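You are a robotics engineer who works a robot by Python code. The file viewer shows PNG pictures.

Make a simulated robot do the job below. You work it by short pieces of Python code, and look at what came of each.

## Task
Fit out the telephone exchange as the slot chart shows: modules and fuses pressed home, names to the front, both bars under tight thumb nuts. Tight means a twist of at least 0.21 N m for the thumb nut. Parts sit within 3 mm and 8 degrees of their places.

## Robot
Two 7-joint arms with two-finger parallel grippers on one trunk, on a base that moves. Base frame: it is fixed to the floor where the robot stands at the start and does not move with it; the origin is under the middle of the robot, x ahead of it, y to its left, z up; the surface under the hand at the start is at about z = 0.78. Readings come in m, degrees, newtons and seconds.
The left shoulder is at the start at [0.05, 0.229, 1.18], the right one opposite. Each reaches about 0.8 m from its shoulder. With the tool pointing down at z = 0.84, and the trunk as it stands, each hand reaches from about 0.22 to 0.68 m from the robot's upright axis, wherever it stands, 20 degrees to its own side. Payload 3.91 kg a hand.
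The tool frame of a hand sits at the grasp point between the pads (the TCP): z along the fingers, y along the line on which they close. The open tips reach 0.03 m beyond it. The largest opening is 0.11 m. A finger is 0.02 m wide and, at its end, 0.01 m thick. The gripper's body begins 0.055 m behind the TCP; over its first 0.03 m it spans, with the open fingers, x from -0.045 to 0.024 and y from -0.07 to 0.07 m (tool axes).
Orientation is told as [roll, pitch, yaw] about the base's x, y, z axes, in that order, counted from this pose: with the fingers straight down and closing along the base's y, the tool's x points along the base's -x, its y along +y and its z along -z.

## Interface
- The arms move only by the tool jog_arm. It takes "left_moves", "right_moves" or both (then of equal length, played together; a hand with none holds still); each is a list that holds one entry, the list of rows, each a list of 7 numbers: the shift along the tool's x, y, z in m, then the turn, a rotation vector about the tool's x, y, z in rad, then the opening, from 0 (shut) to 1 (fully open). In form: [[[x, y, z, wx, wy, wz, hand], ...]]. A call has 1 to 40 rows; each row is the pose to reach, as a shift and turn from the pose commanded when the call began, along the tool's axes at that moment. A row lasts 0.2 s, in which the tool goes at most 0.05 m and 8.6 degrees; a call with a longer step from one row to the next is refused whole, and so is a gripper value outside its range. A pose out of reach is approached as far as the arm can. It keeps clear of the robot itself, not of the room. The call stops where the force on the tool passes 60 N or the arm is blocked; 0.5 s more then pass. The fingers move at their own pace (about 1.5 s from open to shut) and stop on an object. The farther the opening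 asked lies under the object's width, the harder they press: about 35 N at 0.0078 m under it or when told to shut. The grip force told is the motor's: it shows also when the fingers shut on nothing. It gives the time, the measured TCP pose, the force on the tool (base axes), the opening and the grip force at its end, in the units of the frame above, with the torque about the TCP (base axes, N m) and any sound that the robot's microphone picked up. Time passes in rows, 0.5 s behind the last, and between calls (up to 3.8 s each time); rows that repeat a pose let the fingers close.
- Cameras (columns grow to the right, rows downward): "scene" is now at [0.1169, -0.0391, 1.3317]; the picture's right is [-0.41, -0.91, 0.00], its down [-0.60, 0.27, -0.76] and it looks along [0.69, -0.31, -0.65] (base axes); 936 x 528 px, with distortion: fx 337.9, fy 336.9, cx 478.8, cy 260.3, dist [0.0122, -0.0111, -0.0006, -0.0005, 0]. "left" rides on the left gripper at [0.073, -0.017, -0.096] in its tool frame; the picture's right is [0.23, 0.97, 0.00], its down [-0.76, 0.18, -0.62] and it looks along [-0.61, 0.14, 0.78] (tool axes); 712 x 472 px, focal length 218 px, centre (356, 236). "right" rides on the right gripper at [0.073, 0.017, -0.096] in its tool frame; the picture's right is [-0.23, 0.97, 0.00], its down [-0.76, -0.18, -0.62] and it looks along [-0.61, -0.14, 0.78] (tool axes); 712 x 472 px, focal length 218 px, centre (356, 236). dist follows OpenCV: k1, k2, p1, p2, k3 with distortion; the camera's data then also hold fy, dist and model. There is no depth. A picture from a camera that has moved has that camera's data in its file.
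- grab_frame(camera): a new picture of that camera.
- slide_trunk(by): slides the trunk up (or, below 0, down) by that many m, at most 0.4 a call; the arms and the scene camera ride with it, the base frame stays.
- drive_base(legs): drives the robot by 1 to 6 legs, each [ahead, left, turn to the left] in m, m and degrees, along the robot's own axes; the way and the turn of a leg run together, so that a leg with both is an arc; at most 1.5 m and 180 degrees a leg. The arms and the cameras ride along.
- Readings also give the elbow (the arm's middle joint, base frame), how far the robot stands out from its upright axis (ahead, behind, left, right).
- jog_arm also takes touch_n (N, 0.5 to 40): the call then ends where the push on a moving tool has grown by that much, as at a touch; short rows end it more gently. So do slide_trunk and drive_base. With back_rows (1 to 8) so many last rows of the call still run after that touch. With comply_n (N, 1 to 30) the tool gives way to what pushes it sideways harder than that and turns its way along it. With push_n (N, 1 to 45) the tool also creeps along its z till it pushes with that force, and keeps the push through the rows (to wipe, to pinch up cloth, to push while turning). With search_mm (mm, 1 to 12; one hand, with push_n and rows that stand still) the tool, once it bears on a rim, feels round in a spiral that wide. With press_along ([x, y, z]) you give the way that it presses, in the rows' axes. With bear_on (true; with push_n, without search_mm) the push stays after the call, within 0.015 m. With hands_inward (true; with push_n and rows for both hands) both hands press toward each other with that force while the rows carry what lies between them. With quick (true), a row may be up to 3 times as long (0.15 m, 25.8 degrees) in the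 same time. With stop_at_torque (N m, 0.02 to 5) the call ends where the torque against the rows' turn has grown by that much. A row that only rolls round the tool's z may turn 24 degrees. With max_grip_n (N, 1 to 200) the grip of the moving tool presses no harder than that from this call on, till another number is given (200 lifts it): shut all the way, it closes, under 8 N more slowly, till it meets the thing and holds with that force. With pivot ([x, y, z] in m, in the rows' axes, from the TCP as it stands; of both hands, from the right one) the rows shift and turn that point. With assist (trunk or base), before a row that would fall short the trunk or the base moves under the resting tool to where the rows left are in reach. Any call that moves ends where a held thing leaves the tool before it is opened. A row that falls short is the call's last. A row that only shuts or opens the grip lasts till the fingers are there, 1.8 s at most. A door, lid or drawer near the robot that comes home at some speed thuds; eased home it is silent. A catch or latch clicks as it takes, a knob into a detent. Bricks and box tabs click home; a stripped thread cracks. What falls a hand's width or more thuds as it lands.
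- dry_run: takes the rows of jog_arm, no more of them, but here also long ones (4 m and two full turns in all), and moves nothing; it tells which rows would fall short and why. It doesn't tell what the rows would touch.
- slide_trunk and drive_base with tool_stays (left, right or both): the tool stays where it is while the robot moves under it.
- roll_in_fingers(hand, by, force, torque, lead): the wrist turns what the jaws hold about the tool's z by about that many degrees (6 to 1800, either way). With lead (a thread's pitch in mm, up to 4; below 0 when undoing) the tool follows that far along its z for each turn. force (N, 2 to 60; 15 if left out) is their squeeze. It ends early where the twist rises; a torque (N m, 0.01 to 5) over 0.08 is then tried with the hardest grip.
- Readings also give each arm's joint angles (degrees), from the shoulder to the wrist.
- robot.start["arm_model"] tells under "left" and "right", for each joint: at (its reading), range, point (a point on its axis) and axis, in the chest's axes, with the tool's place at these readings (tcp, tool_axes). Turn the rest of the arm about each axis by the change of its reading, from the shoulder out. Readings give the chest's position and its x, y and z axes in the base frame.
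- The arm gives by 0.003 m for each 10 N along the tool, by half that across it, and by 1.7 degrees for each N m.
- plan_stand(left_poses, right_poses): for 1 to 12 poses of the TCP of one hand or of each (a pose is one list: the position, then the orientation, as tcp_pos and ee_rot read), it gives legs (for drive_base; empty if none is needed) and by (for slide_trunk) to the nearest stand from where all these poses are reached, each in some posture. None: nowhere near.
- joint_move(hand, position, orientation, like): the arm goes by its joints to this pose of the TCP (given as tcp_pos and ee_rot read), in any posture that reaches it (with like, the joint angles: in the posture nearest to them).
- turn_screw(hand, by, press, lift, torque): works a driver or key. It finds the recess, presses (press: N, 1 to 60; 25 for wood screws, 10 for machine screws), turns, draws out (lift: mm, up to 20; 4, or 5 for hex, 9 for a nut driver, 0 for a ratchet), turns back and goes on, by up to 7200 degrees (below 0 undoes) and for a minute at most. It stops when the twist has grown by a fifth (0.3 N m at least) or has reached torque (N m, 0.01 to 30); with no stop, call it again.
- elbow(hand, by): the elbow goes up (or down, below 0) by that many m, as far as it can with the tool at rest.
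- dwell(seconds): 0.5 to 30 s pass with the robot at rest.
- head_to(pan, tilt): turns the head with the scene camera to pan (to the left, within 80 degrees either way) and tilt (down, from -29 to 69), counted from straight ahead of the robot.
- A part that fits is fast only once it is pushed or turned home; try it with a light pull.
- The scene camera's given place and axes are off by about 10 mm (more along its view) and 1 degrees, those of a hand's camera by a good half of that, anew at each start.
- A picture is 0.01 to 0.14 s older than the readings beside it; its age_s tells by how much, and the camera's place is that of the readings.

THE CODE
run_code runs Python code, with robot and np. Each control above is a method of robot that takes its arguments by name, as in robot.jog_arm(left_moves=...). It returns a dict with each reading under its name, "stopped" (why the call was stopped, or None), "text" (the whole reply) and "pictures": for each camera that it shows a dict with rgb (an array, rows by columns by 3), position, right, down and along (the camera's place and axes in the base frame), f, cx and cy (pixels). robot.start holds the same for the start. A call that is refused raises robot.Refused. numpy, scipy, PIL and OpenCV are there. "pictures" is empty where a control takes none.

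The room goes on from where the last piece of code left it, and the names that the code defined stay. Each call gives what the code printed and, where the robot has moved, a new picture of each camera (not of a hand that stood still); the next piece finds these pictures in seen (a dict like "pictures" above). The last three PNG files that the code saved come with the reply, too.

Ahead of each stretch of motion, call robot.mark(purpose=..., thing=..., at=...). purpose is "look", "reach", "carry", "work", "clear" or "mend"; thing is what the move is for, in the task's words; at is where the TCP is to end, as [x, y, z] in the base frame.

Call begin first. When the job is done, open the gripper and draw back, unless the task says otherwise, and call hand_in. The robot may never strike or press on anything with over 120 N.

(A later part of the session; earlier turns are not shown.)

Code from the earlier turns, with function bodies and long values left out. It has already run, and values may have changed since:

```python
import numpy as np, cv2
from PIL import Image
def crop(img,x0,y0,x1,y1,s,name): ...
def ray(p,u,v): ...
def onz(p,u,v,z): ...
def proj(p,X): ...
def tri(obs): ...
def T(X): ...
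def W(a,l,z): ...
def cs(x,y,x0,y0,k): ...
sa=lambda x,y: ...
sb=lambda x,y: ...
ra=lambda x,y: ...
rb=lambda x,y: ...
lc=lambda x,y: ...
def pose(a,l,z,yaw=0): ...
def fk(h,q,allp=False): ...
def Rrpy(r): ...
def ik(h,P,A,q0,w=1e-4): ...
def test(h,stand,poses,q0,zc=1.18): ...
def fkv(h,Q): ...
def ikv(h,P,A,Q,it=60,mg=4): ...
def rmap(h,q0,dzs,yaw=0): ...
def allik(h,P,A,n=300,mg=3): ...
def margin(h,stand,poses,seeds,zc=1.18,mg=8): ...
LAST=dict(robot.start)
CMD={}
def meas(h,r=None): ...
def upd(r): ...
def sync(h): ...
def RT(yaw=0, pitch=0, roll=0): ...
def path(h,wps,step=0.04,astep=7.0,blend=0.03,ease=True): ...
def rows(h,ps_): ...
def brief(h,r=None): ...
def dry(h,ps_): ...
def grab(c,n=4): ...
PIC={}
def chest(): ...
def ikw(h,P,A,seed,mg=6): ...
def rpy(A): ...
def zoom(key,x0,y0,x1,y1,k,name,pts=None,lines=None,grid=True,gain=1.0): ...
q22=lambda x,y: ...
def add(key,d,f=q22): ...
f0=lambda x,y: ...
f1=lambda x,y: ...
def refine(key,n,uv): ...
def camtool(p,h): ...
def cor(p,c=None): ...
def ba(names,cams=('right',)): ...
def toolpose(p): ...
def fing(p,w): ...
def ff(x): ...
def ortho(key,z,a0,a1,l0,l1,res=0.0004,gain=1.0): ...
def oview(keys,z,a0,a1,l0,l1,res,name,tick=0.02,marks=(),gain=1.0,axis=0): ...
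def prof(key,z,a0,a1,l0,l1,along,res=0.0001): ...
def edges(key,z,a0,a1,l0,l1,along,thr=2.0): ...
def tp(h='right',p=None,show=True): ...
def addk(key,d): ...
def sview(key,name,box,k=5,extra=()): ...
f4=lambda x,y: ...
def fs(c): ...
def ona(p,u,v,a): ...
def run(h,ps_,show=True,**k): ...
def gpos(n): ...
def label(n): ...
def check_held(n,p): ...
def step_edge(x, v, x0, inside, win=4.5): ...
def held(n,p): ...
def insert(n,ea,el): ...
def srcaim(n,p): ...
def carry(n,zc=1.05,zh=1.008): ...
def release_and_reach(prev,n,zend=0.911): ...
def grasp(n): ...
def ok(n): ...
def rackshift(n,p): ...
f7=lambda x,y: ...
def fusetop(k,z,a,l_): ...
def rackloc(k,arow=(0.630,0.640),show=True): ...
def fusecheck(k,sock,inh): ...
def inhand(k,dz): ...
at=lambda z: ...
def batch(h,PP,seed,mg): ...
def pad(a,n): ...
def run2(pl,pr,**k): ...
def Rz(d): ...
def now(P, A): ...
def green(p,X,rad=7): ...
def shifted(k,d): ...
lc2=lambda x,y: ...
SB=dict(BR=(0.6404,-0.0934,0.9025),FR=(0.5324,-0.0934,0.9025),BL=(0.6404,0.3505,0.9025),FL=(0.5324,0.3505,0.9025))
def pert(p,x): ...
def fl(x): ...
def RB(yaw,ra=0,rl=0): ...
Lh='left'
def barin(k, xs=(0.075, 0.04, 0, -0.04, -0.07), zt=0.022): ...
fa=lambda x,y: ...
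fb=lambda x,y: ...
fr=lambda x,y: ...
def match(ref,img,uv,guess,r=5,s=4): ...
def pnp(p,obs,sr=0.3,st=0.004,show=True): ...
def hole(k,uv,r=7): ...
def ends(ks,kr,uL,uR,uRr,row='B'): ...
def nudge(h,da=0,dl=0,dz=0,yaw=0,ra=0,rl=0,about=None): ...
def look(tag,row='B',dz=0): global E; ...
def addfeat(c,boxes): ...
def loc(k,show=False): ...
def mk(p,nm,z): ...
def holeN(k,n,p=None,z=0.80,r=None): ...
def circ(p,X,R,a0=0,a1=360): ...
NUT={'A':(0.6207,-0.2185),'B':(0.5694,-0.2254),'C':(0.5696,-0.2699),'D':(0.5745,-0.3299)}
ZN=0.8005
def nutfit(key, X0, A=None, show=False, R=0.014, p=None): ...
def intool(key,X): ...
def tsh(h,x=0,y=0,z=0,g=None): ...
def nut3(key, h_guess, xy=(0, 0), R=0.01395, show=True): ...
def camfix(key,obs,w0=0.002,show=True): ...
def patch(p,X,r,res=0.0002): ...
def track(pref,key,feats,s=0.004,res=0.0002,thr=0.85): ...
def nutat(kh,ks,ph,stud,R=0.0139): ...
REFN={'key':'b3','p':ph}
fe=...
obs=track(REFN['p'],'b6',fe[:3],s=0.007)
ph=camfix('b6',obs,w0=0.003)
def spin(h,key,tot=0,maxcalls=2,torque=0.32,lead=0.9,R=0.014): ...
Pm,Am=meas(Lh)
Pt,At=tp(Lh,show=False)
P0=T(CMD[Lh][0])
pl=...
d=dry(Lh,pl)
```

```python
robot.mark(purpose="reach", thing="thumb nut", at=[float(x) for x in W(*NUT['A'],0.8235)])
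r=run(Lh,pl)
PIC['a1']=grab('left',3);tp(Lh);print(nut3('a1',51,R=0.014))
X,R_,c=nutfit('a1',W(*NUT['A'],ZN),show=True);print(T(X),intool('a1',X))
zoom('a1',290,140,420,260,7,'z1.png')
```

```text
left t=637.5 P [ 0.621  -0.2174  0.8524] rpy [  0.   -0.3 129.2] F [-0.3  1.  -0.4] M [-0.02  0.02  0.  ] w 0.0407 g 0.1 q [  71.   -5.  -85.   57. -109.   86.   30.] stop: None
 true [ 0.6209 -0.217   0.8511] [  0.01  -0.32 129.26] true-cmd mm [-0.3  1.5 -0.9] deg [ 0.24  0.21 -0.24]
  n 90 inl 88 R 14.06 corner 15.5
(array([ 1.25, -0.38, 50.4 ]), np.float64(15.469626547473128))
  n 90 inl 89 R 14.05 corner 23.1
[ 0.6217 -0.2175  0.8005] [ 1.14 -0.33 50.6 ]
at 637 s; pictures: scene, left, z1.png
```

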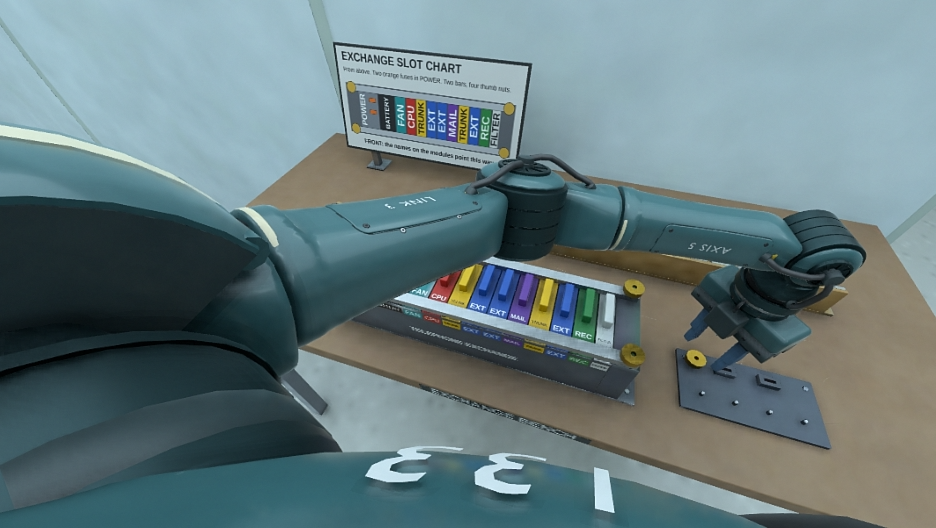

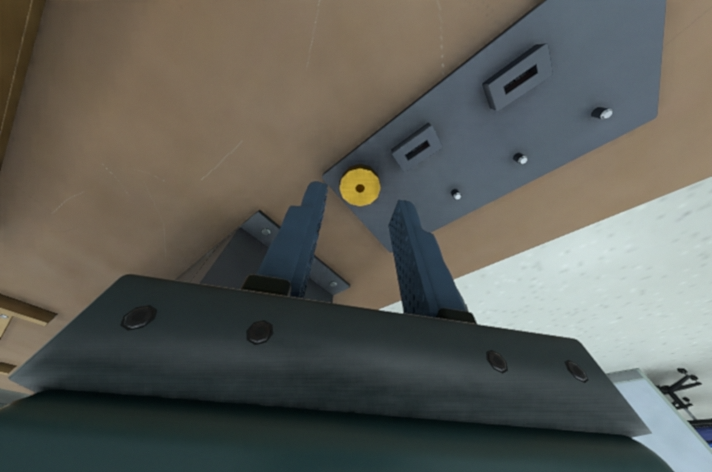

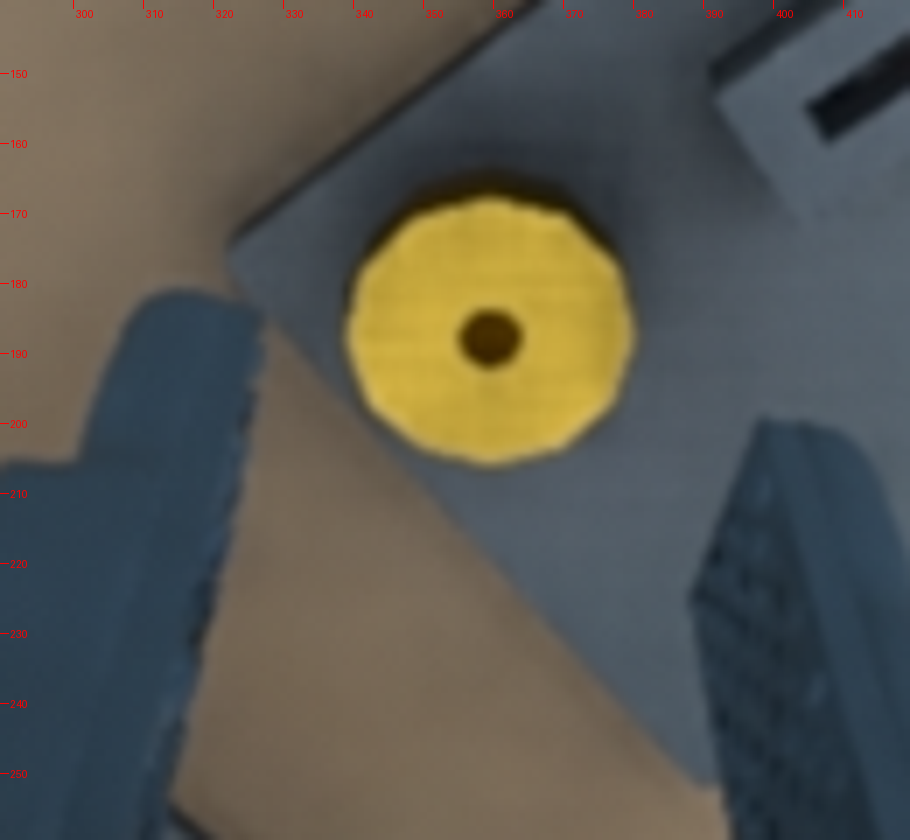

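```python
r=run(Lh,[tsh(Lh,0.7,-0.2,13),tsh(Lh,1.1,-0.3,23,0.34),tsh(Lh,1.1,-0.3,27.6,0.31),tsh(Lh,1.1,-0.3,27.6,0.30),tsh(Lh,1.1,-0.3,27.6,0.0)])
assert 0.022<r['left_width']<0.029
PIC['a2']=grab('left',3);n_,c=nut3('a2',23,R=0.014);print(n_,c)
assert n_[2]<26 and abs(n_[0])<3
P0=T(CMD[Lh][0])
robot.mark(purpose="carry", thing="thumb nut", at=[float(x) for x in W(0.5324,0.3505,0.933)])
ps=[tsh(Lh,0,0,-7)];c0=list(CMD[Lh]);CMD[Lh]=list(ps[-1])
ps+=path(Lh,[(W(P0[0],P0[1],0.90),RT(131),0),(W(0.61,-0.17,0.985),RT(137),0),(W(0.546,0.29,0.985),RT(176),0),(W(0.5365,0.3507,0.971),RB(180,-0.3,0),0)],step=0.042,blend=[0.03,0.04,0.03]);CMD[Lh]=c0
d=dry(Lh,ps);assert 'every row' in d['text']
r=run(Lh,ps)
PIC['a3']=grab('left',3);PIC['sa3']=grab('scene',5);tp(Lh);print(nut3('a3',23,R=0.014))
print({k:v for k,v in r.items() if 'allow' in k})
zoom('a3',290,100,440,260,7,'z1.png')
```

```text
left t=639.1 P [ 0.6225 -0.2189  0.8237] rpy [  0.1  -0.1 129.4] F [1.  0.1 0.2] M [ 0.01 -0.02  0.03] w 0.0268 g 35.0 q [  69.   -6.  -86.   53. -110.   82.   28.] stop: None
   {'left_mean force': [0.11, 0.37, 0.27], 'right_mean force': [0.07, -0.09, -0.17]}
  n 82 inl 77 R 14.02 corner 16.7
[-0.58 -0.28 22.88] 16.740582666023208
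every row is in reach
left t=643.4 P [0.5366 0.3508 0.9725] rpy [  0.3  -0.3 179.9] F [ 0.4 -0.4 -0.3] M [-0.01  0.03 -0.03] w 0.0268 g 34.3 q [ 69. 114. -77. 132. -88.  80.  38.] stop: None
 true [0.5353 0.3503 0.9715] [   0.44   -0.2  -179.93] true-cmd mm [-1.2 -0.4  0.5] deg [-0.14  0.2   0.07]
  n 88 inl 80 R 13.71 corner 15.3
(array([-1.89, -0.01, 25.25]), np.float64(15.272789267955325))
{"left joints allow a turn about the tool's z of": [210.0, -130.0]}
at 643 s; pictures: scene, left, z1.png
```

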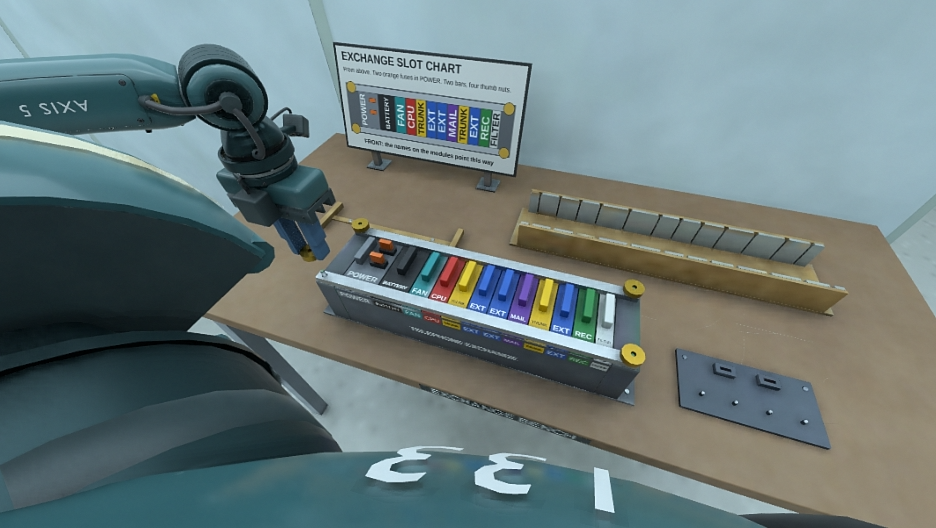

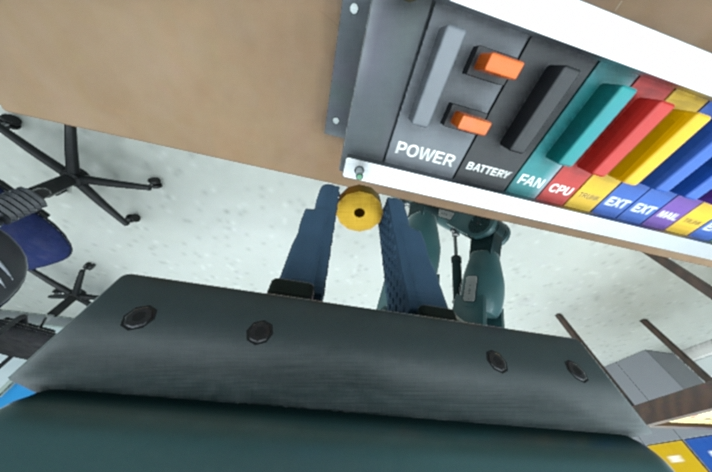

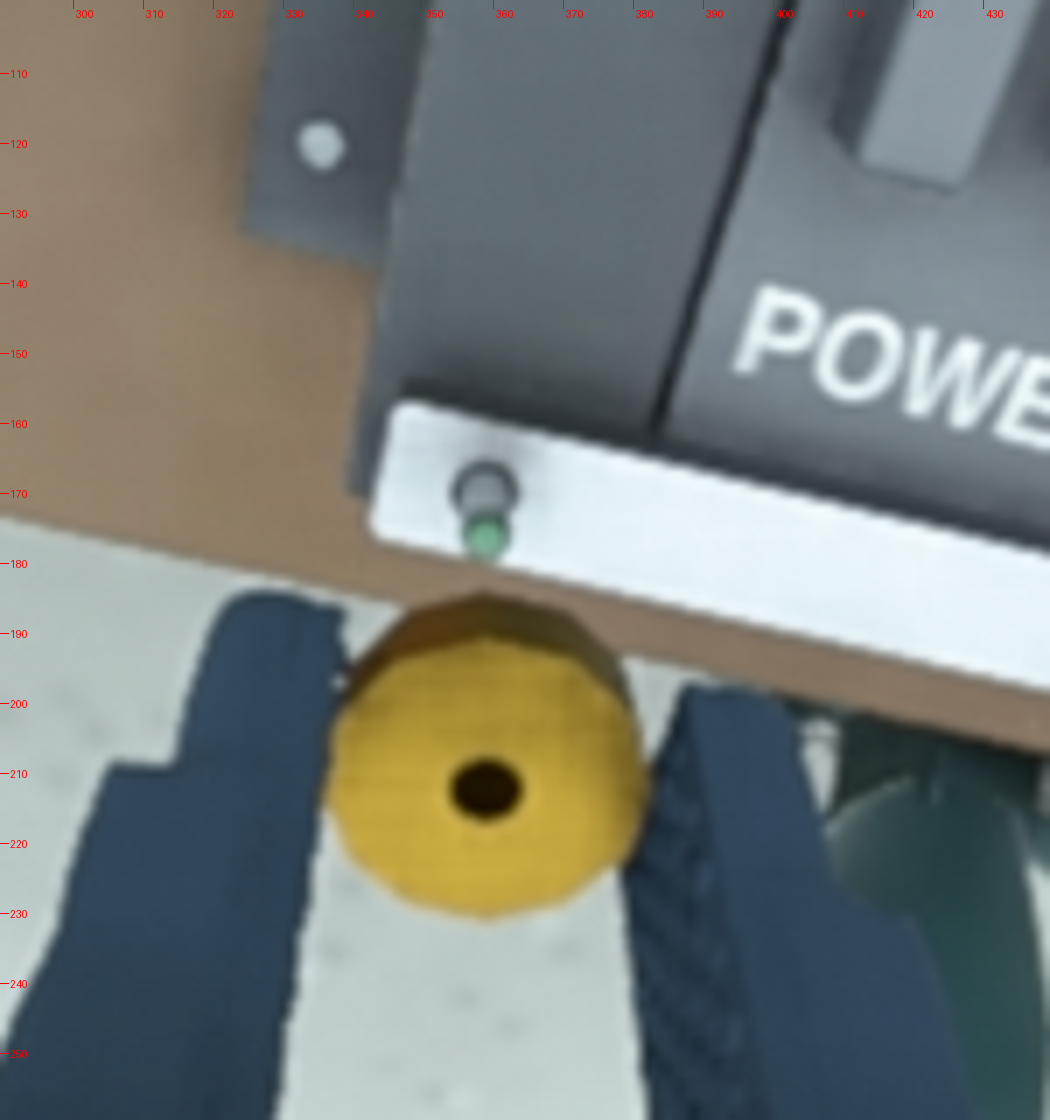

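```python
def nutray(kh,ph,stud,zt=0.0234):
    P_,A_=toolpose(PIC[kh]);p0=cor(PIC[kh]);uv=proj(p0,P_+A_@[-0.0008,0,zt])[0]
    for _ in range(3): uv=hole(kh,uv,9)
    o,d=ray(p0,*uv);t=((P_+A_[:,2]*zt-o)@A_[:,2])/(d@A_[:,2]);X=o+t*d
    print('  in tool',intool(kh,X),'nut top - stud top mm',np.round((T(X+ph['position']-p0['position'])-SB[stud])*1000,1))
p=cor(PIC['a3']);gF=green(p,W(*SB['FL']));print(gF,T(onz(p,*gF,0.9025)))
obs=track(REFN['p'],'a3',[((0.553,0.326,0.8805),0.007),((0.553,0.192,0.8805),0.010),((0.553,0.16,0.8805),0.010)],s=0.007,thr=0.8)
ph=camfix('a3',obs+[(SB['FL'],gF)]*3,w0=0.003);nutray('a3',ph,'FL')
ph2=camfix('a3',[(SB['FL'],gF)],w0=0.003);nutray('a3',ph2,'FL')
REF2={'p':ph}
for uv in ((345.6,156.2),(341.6,176.2)): print(T(onz(ph,*uv,0.8905)))
```

```text
[359.0481 176.2354] [0.5363 0.3505 0.9025]
   feat [0.553 0.326 0.88 ] [3.8 0. ] 0.97 True
   feat [0.553 0.192 0.88 ] [3.6 0.8] 0.94 True
   feat [0.553 0.16  0.88 ] [3.6 0.6] 0.92 True
  cam shift [-3.5  0.1  0.8] res px [-0.1  0.1  0.2 -0.1 -0.1 -0.2  0.   0.   0.   0.   0.   0. ]
  in tool [-0.86 -0.21 23.4 ] nut top - stud top mm [-1.5 -0.1 46.4]
  cam shift [-3.3  0.2  1.4] res px [-0.  0.]
  in tool [-0.86 -0.21 23.4 ] nut top - stud top mm [-1.3 -0.  47. ]
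[0.5404 0.3629 0.8905]
[0.524  0.3628 0.8905]
at 643 s; pictures: none, as the robot has not moved
```

```python
r=run(Lh,[nudge(Lh,da=0.0011,dz=-0.013),nudge(Lh,da=0.0016,dl=0.0002,dz=-0.024),nudge(Lh,da=0.0016,dl=0.0002,dz=-0.0295)])
PIC['a4']=grab('left',3);tp(Lh)
fe=[((0.541,0.3635,0.8905),0.003),((0.553,0.326,0.8805),0.008),((0.553,0.295,0.8805),0.008),((0.553,0.24,0.8805),0.010),((0.553,0.192,0.8805),0.010)]
obs=track(REF2['p'],'a4',fe,s=0.007)
ph=camfix('a4',obs,w0=0.003);nutray('a4',ph,'FL')
```

```text
left t=644.4 P [0.5387 0.3509 0.9423] rpy [  0.3  -0.3 179.9] F [-0.2 -0.5 -0.1] M [ 0.01 -0.03  0.01] w 0.0268 g 34.7 q [ 66. 112. -81. 132. -92.  74.  39.] stop: None
 true [0.5379 0.3507 0.9416] [   0.34   -0.2  -179.95] true-cmd mm [-0.2 -0.2  0.1] deg [-0.04  0.2   0.05]
   feat [0.541 0.364 0.89 ] [4.2 0.2] 0.91 True
   feat [0.553 0.326 0.88 ] [4.6 0.6] 0.99 True
   feat [0.553 0.295 0.88 ] [4.6 0.8] 0.99 True
   feat [0.553 0.24  0.88 ] [4.4 0.8] 0.99 True
   feat [0.553 0.192 0.88 ] [4.6 0.8] 0.99 True
  cam shift [-4.3 -0.4  0.4] res px [-0.2 -0.5  0.1  0.2  0.2  0.3  0.1 -0.1 -0.2  0.1]
  in tool [-0.89 -0.21 23.4 ] nut top - stud top mm [ 0.2 -0.1 16.1]
at 644 s; pictures: scene, left
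```

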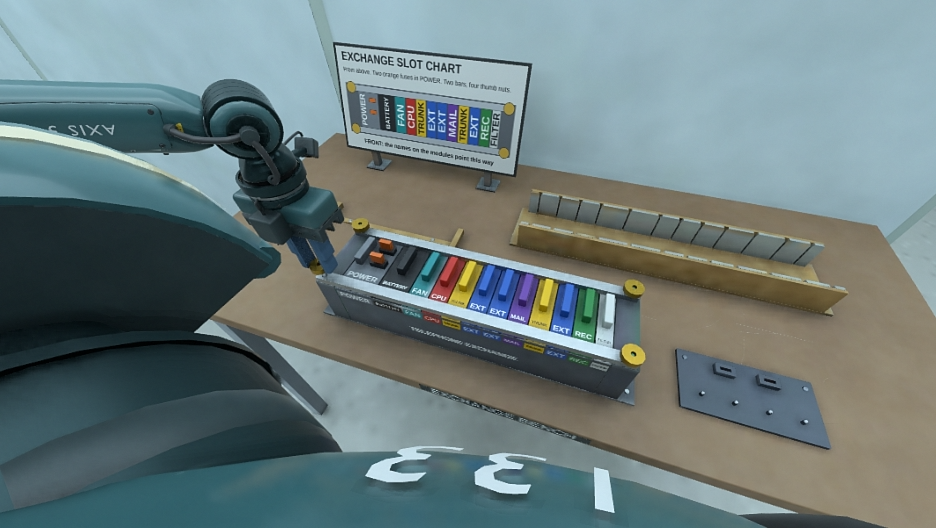

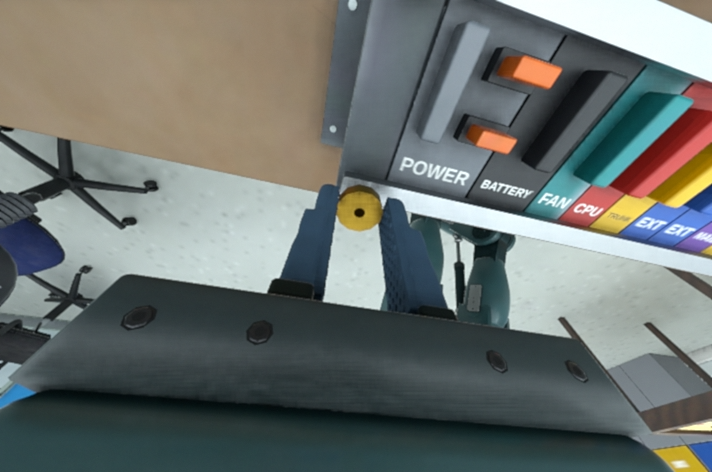

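```python
r=run(Lh,[nudge(Lh,da=0.0001,dl=0.0002,dz=-d_) for d_ in (0.003,0.006,0.009,0.011,0.013)],touch_n=3)
PIC['a5']=grab('left',3);tp(Lh)
obs=track(REF2['p'],'a5',fe[1:],s=0.007)
ph=camfix('a5',obs,w0=0.003);nutray('a5',ph,'FL')
```

```text
left t=645.9 P [0.5386 0.352  0.9332] rpy [   0.1   -0.2 -179.9] F [-0.3  0.3  1.1] M [0.05 0.05 0.  ] w 0.0268 g 34.8 q [ 66. 112. -82. 131. -93.  73.  39.] stop: stopped in row 5 (left hand): the force on the tool changed by as much as was asked; the commanded pose now lies on the row's line, as far along as the tool got
   {'stopped in row 5 (left hand)': "the force on the tool changed by as much as was asked; the commanded pose now lies on the row's line, as far along as the tool got"}
 true [0.5365 0.3524 0.933 ] [   0.13   -0.23 -179.85] true-cmd mm [-1.7  1.3  0. ] deg [0.17 0.23 0.15]
   feat [0.553 0.326 0.88 ] [3. 2.] 0.99 True
   feat [0.553 0.295 0.88 ] [3.2 2.2] 0.99 True
   feat [0.553 0.24  0.88 ] [3.2 2.2] 0.99 True
   feat [0.553 0.192 0.88 ] [3.4 2.6] 0.99 True
  cam shift [-3.1 -1.9  0.4] res px [ 0.  -0.3  0.1  0.  -0.1 -0.  -0.   0.3]
  in tool [-0.87 -0.21 23.4 ] nut top - stud top mm [0.1 0.2 7.5]
at 646 s; pictures: scene, left
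```

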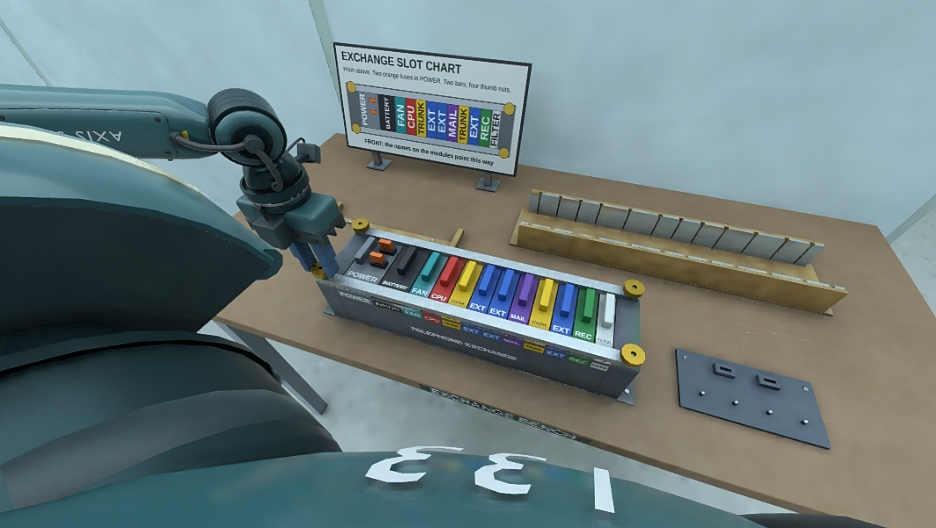

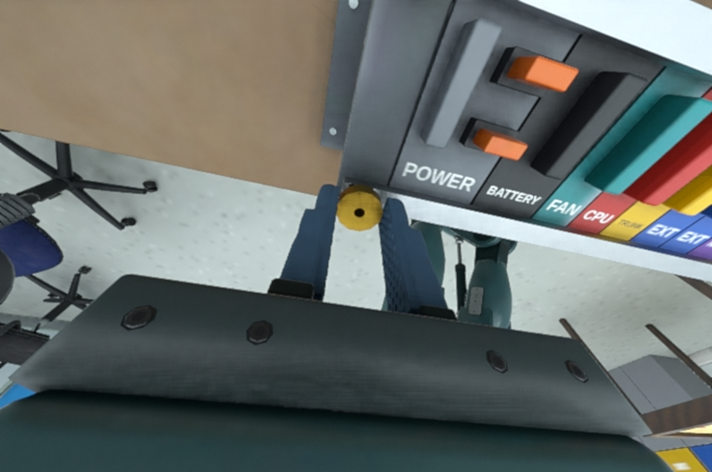

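```python
robot.mark(purpose="work", thing="thumb nut", at=[float(x) for x in W(0.5324,0.3505,0.929)])
r=spin(Lh,'a6')
print(r['text'][-500:])
zoom('a6',290,150,420,280,7,'z1.png')
```

```text
left t=705.0 P [0.5363 0.3505 0.9279] rpy [ -0.3   0.5 -10.3] F [ 1.2 -0.6 -0.1] M [-0.01 -0.04 -0.02] w 0.0421 g 0.0 q [  25.  118.  -55.  131.  -86.   54. -151.] stop: None
   {'fingers rolled': 1090.0, 'strokes': 7} 1090.0
   nut in tool [ 0.76 -0.2  22.79] top z 0.9070
left t=756.3 P [0.5355 0.3517 0.9276] rpy [  0.    0.  124.5] F [ 1.2 -0.3  0.2] M [-0.03 -0.    0.03] w 0.0431 g 0.0 q [ 17. 121. -52. 132. -84.  48. -16.] stop: it turns too hard, or the strokes slip, at about 0.30 N m
   {'fingers rolled': 389.0, 'strokes': 6} 1479.0
   nut in tool [ 0.26 -0.25 23.48] top z 0.9047
sp_force: 0.1
right_joint angles: [80.7, 67.4, -71.7, 106.6, -90.5, 100.2, 59.9]
right_elbow: [-0.0119, -0.5621, 1.1546]
trunk travel left (down, up): [-0.392, 0.111]
robot x, y, heading: [0.1648, -0.054, -39.1]
stands out: [0.518, 0.295, 0.567, 0.574]
chest position: [0.1648, -0.0505, 1.1726]
chest axes: [[0.7759, -0.6308, 0.0], [0.6308, 0.7759, 0.0], [0.0, 0.0, 1.0]]
head pan, tilt: [36.0, 48.0]
fingers rolled: 389.0
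strokes: 6
stopped: it turns too hard, or the strokes slip, at about 0.30 N m
at 756 s; pictures: scene, left, z1.png
```

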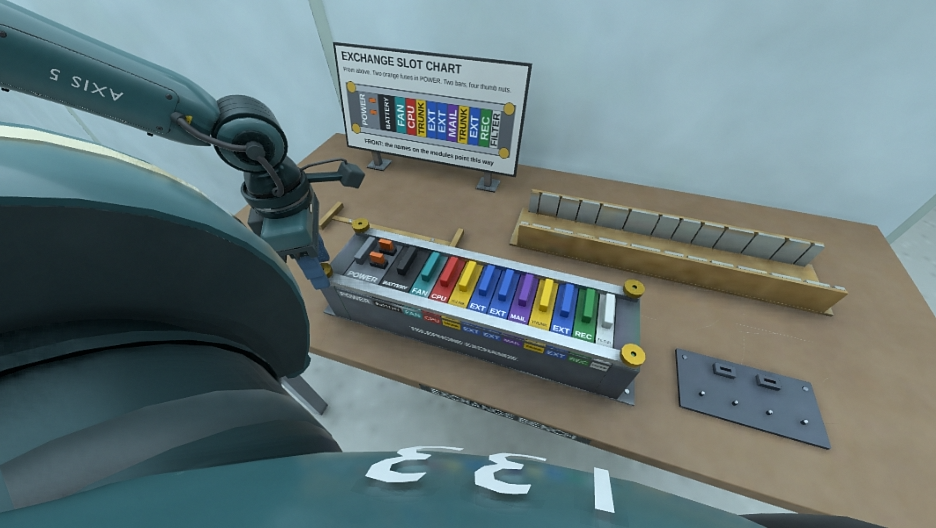

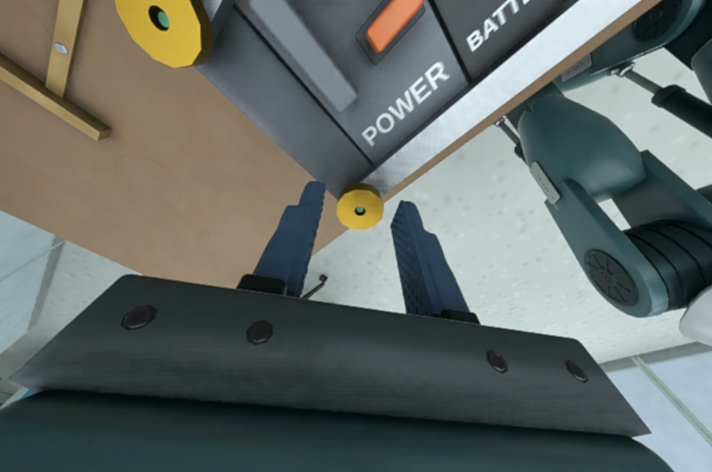

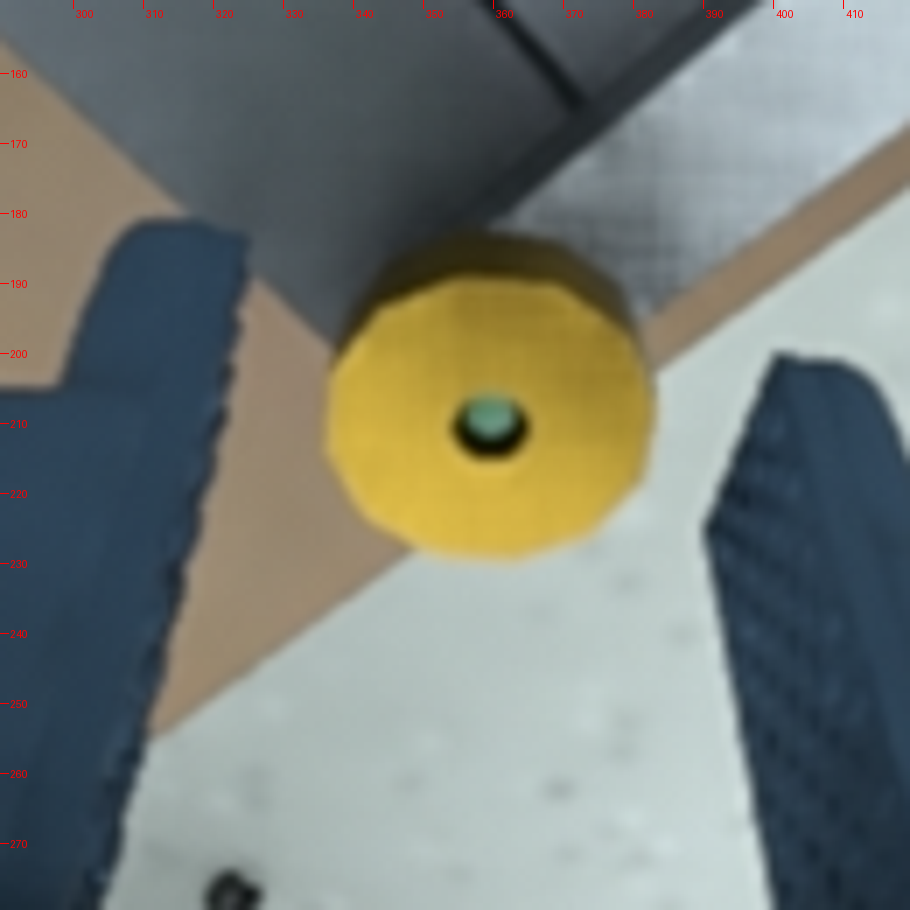

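```python
Pm,Am=meas(Lh);Pt,At=tp(Lh,show=False);CMD[Lh]=[(Pm+Pt)/2,At,0.39]
P0=T(CMD[Lh][0])
robot.mark(purpose="clear", thing="thumb nut", at=[float(x) for x in W(0.55,0.40,1.05)])
pl=path(Lh,[(W(P0[0],P0[1],0.975),RT(125),0.39),(W(0.55,0.40,1.05),RT(150),0.7)],step=0.035,blend=0.02)
d=dry(Lh,pl);assert 'every row' in d['text']
r=run(Lh,pl)
PIC['sE']=grab('scene',8);PIC['lE']=grab('left',3);PIC['rE']=grab('right',3)
zoom('sE',300,200,660,410,3.5,'z1.png',gain=1.25,grid=False)
zoom('sE',330,35,540,185,5,'z2.png',grid=False)
oview(['sE'],0.8805,0.50,0.69,-0.13,0.40,0.0004,'z3.png',gain=1.25)
```

```text
every row is in reach
left t=758.2 P [0.5487 0.4003 1.0511] rpy [  0.    0.2 149.9] F [ 0.2 -0.6 -0.1] M [ 0.04 -0.01 -0.03] w 0.0771 g 0.0 q [ 29. 136. -47. 123. -59.  64. -15.] stop: None
at 758 s; pictures: scene, left, z1.png, z2.png, z3.png
```

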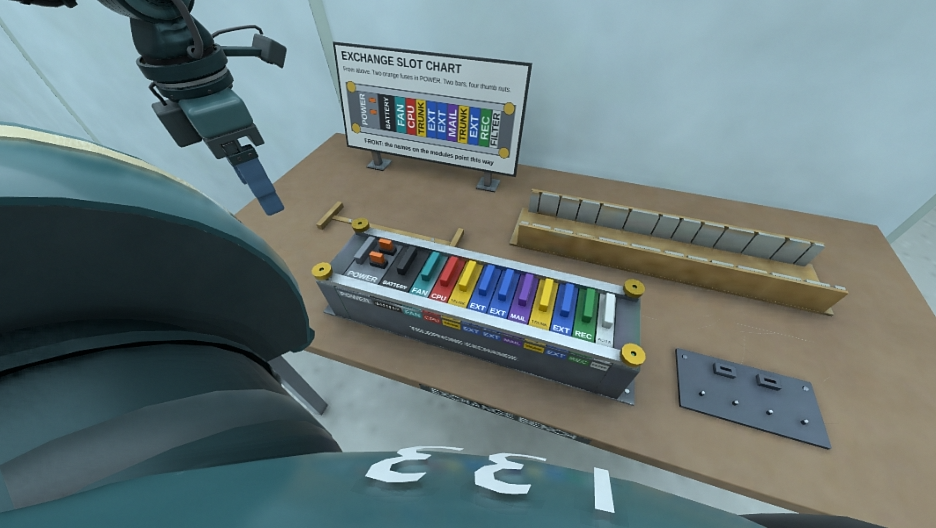

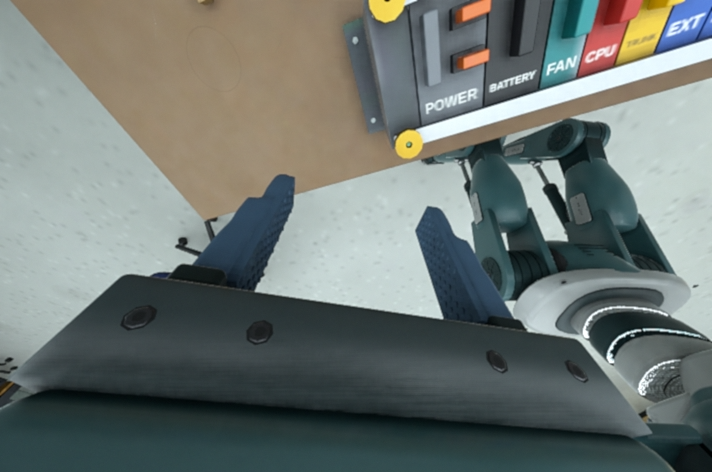

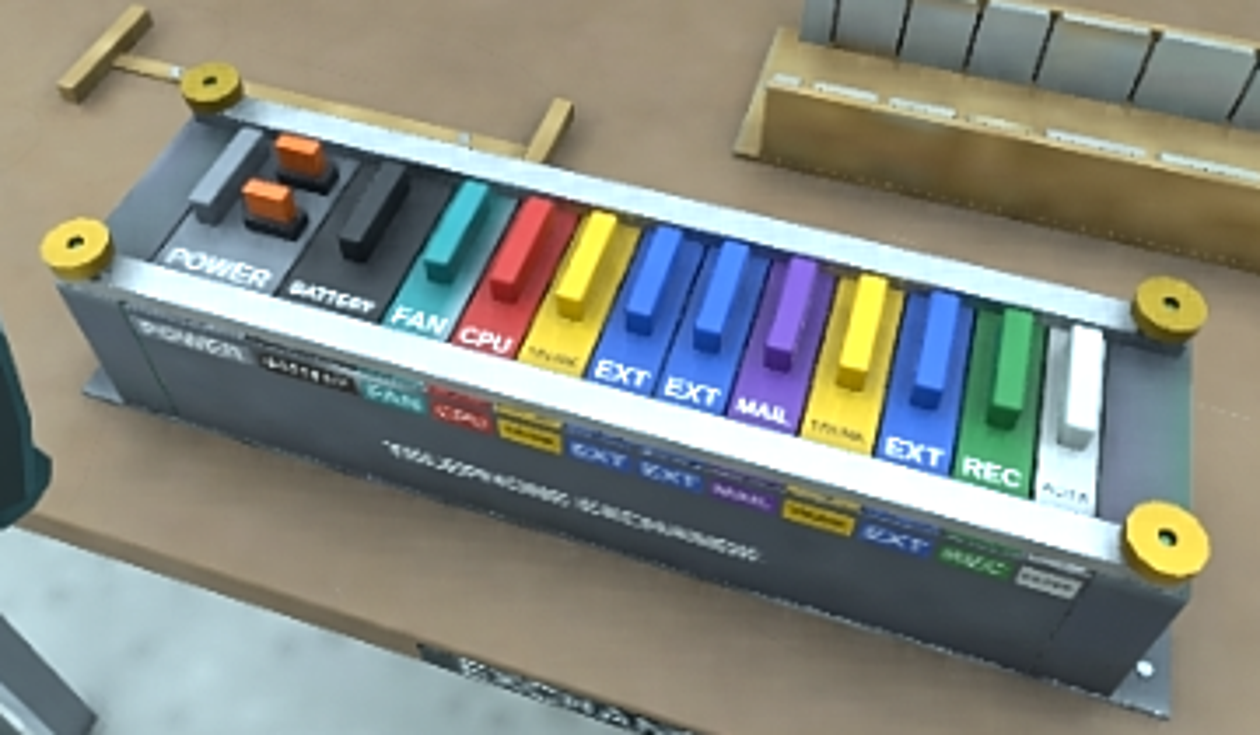

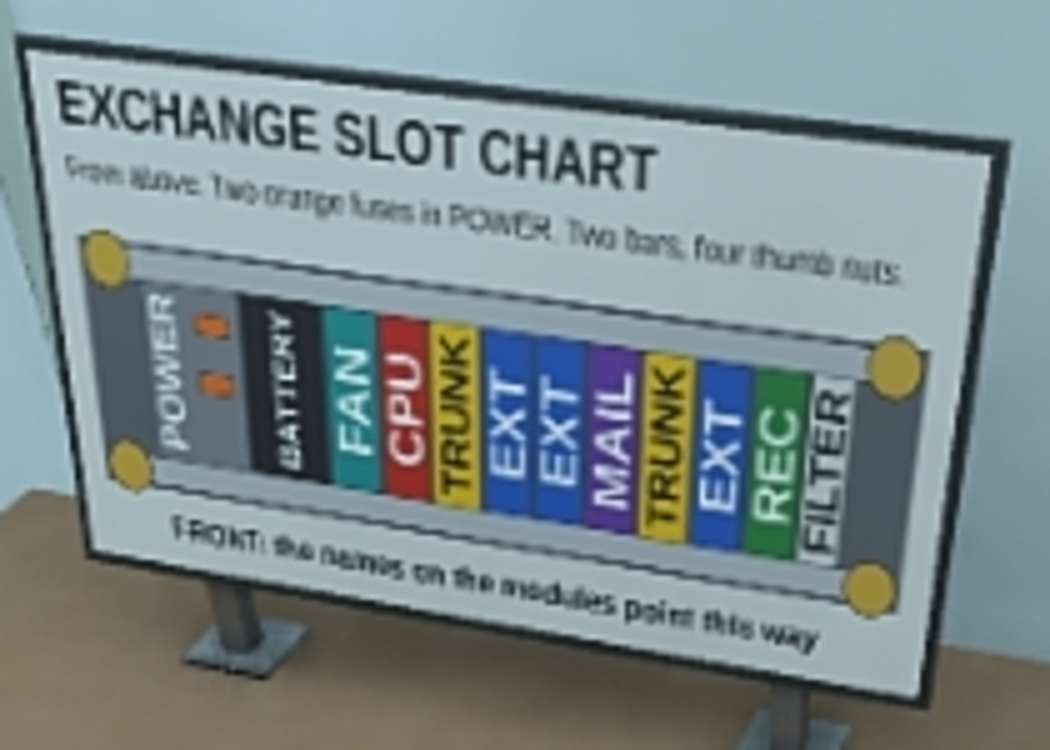

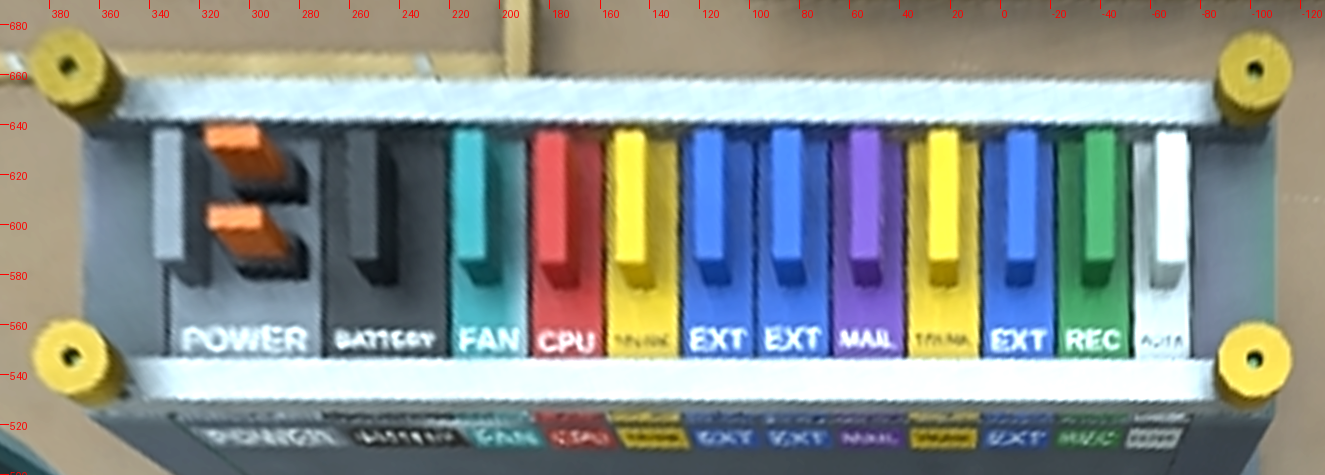

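```python
ps_=loc('sE')
for n in SB:
    uv=proj(ps_,W(SB[n][0],SB[n][1],0.9055))[0]
    X,R_,c=nutfit('sE',W(SB[n][0],SB[n][1],0.9055),p=ps_);uv=proj(ps_,X)[0]
    o,d=ray(ps_,*uv);S_=W(*SB[n]);t=((S_-o)[:2]@d[:2])/(d[:2]@d[:2]);Y=o+t*d
    print(n,'top z %.4f'%Y[2],'off axis mm',np.round((T(Y)-SB[n])[:2]*1000,1),'R %.1f'%(R_*1000))
zoom('b4',655,320,712,375,14,'z1.png',gain=1.4)
Image.fromarray(PIC['rE']['rgb']).save('z2.png')
p=cor(PIC['rE']);print([np.round(proj(p,W(*SB[n]))[0]) for n in SB])
zoom('rE',130,260,260,370,8,'z3.png',gain=1.3)
```

```text
BR top z 0.8974 off axis mm [0.2 0.5] R 11.0
FR top z 0.9071 off axis mm [ -5.8 -10.6] R 7.3
BL top z 0.9002 off axis mm [ 5.1 -5.7] R 9.6
FL top z 0.9234 off axis mm [-5.1  3.6] R 27.7
[array([114., 281.]), array([194., 306.]), array([106., 372.]), array([156., 381.])]
at 758 s; pictures: z1.png, z2.png, z3.png
```

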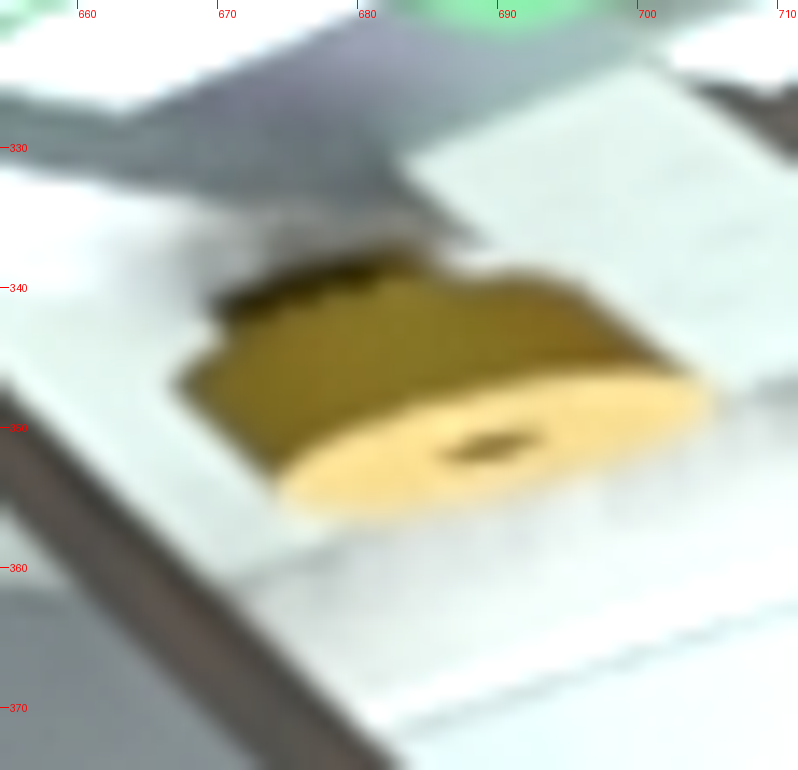

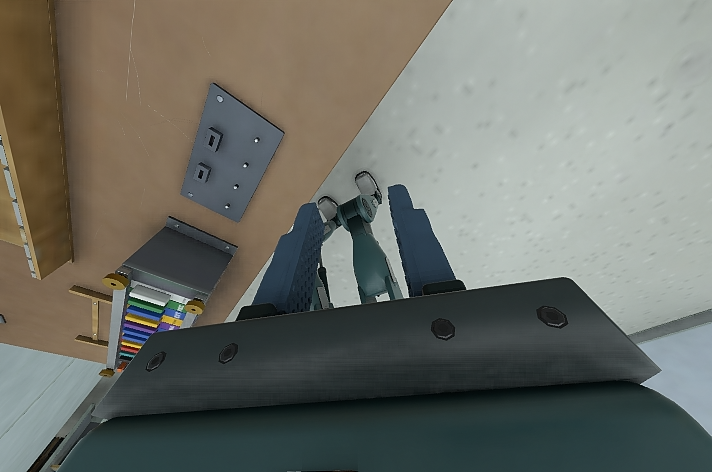

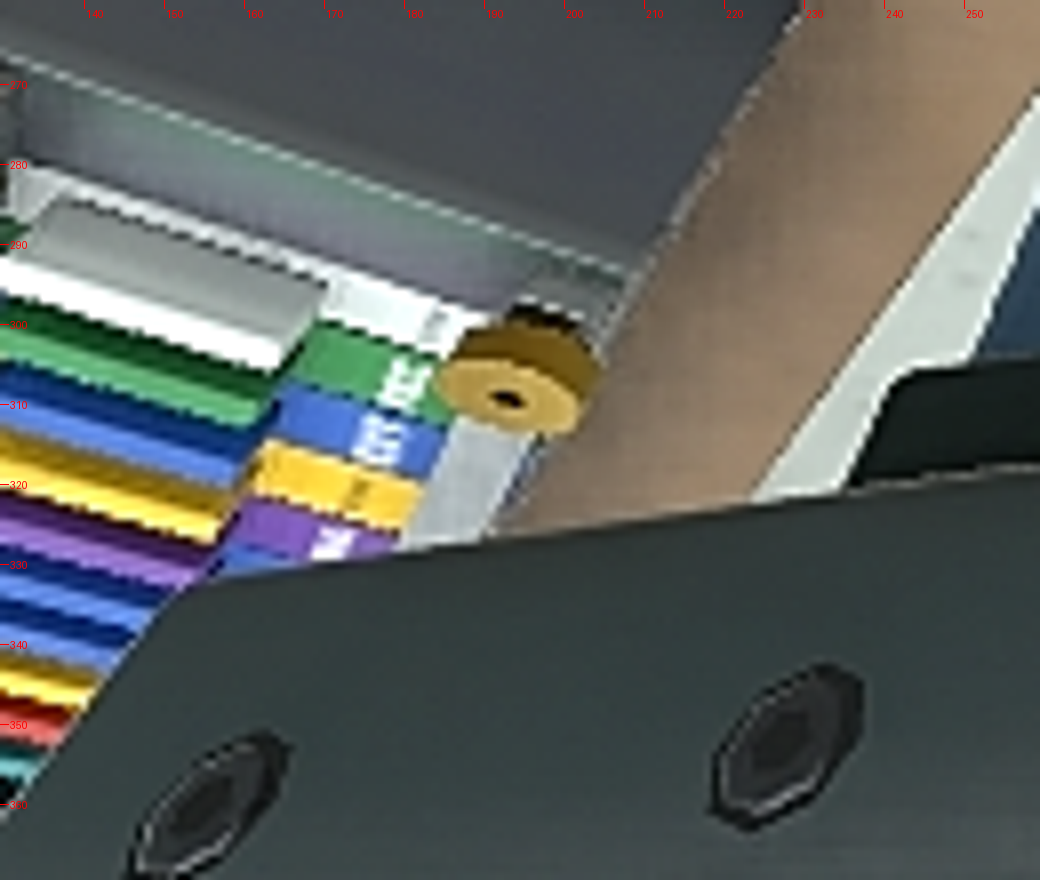

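```python
ps_=loc('sE',show=True)
for n,uv in (('BR',(634.3,287.5)),('FR',(633.3,353.7)),('BL',(360,223)),('FL',(321.3,269))):
    for _ in range(2): uv=hole('sE',uv,3)
    o,d=ray(ps_,*uv);S_=W(*SB[n]);t=((S_-o)[:2]@d[:2])/(d[:2]@d[:2]);Y=o+t*d
    print(n,np.round(uv,1),'top z %.4f'%Y[2],'off axis mm',np.round((T(Y)-SB[n])[:2]*1000,1))
ims=[]
for k in ('n10','d6','b7','a6'):
    c=(353,212) if PIC[k]['cam']=='right' else (359,210)
    ims.append(np.array(Image.fromarray(PIC[k]['rgb'][c[1]-10:c[1]+10,c[0]-10:c[0]+10]).resize((300,300),Image.BICUBIC)))
Image.fromarray(np.concatenate(ims,1)).save('z1.png')
```

```text
pnp 16 [ 0.   -0.01  0.03] [ 0.1 -0.2 -0.2] res [ 0.3 -0.1  0.  -0.2 -0.1 -0.1  0.2  0.1 -0.1  0.7  0.4 -0.1 -0.  -0.  -0.2  0.2 -0.1 -0.1 -0.2  0.   0.1  0.1 -0.   0.1 -0.2 -0.1  0.  -0.1 -0.2
 -0.2  0.2  0.1]
BR [634.4 285.9] top z 0.9061 off axis mm [-0.  -0.1]
FR [633.3 352.7] top z 0.9065 off axis mm [-0.2 -0.3]
BL [359.5 222.7] top z 0.9062 off axis mm [-0.5  0.5]
FL [321.  268.7] top z 0.9059 off axis mm [-0.4  0.3]
at 758 s; pictures: z1.png
```

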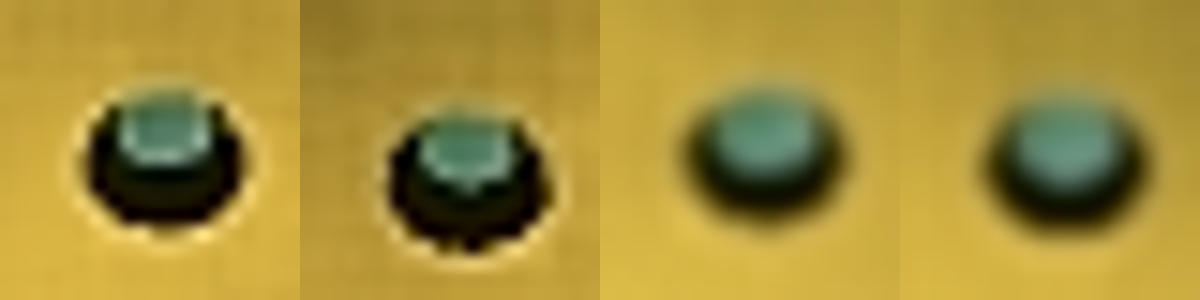

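Request:
hand_in()

```text
Handed in.
```

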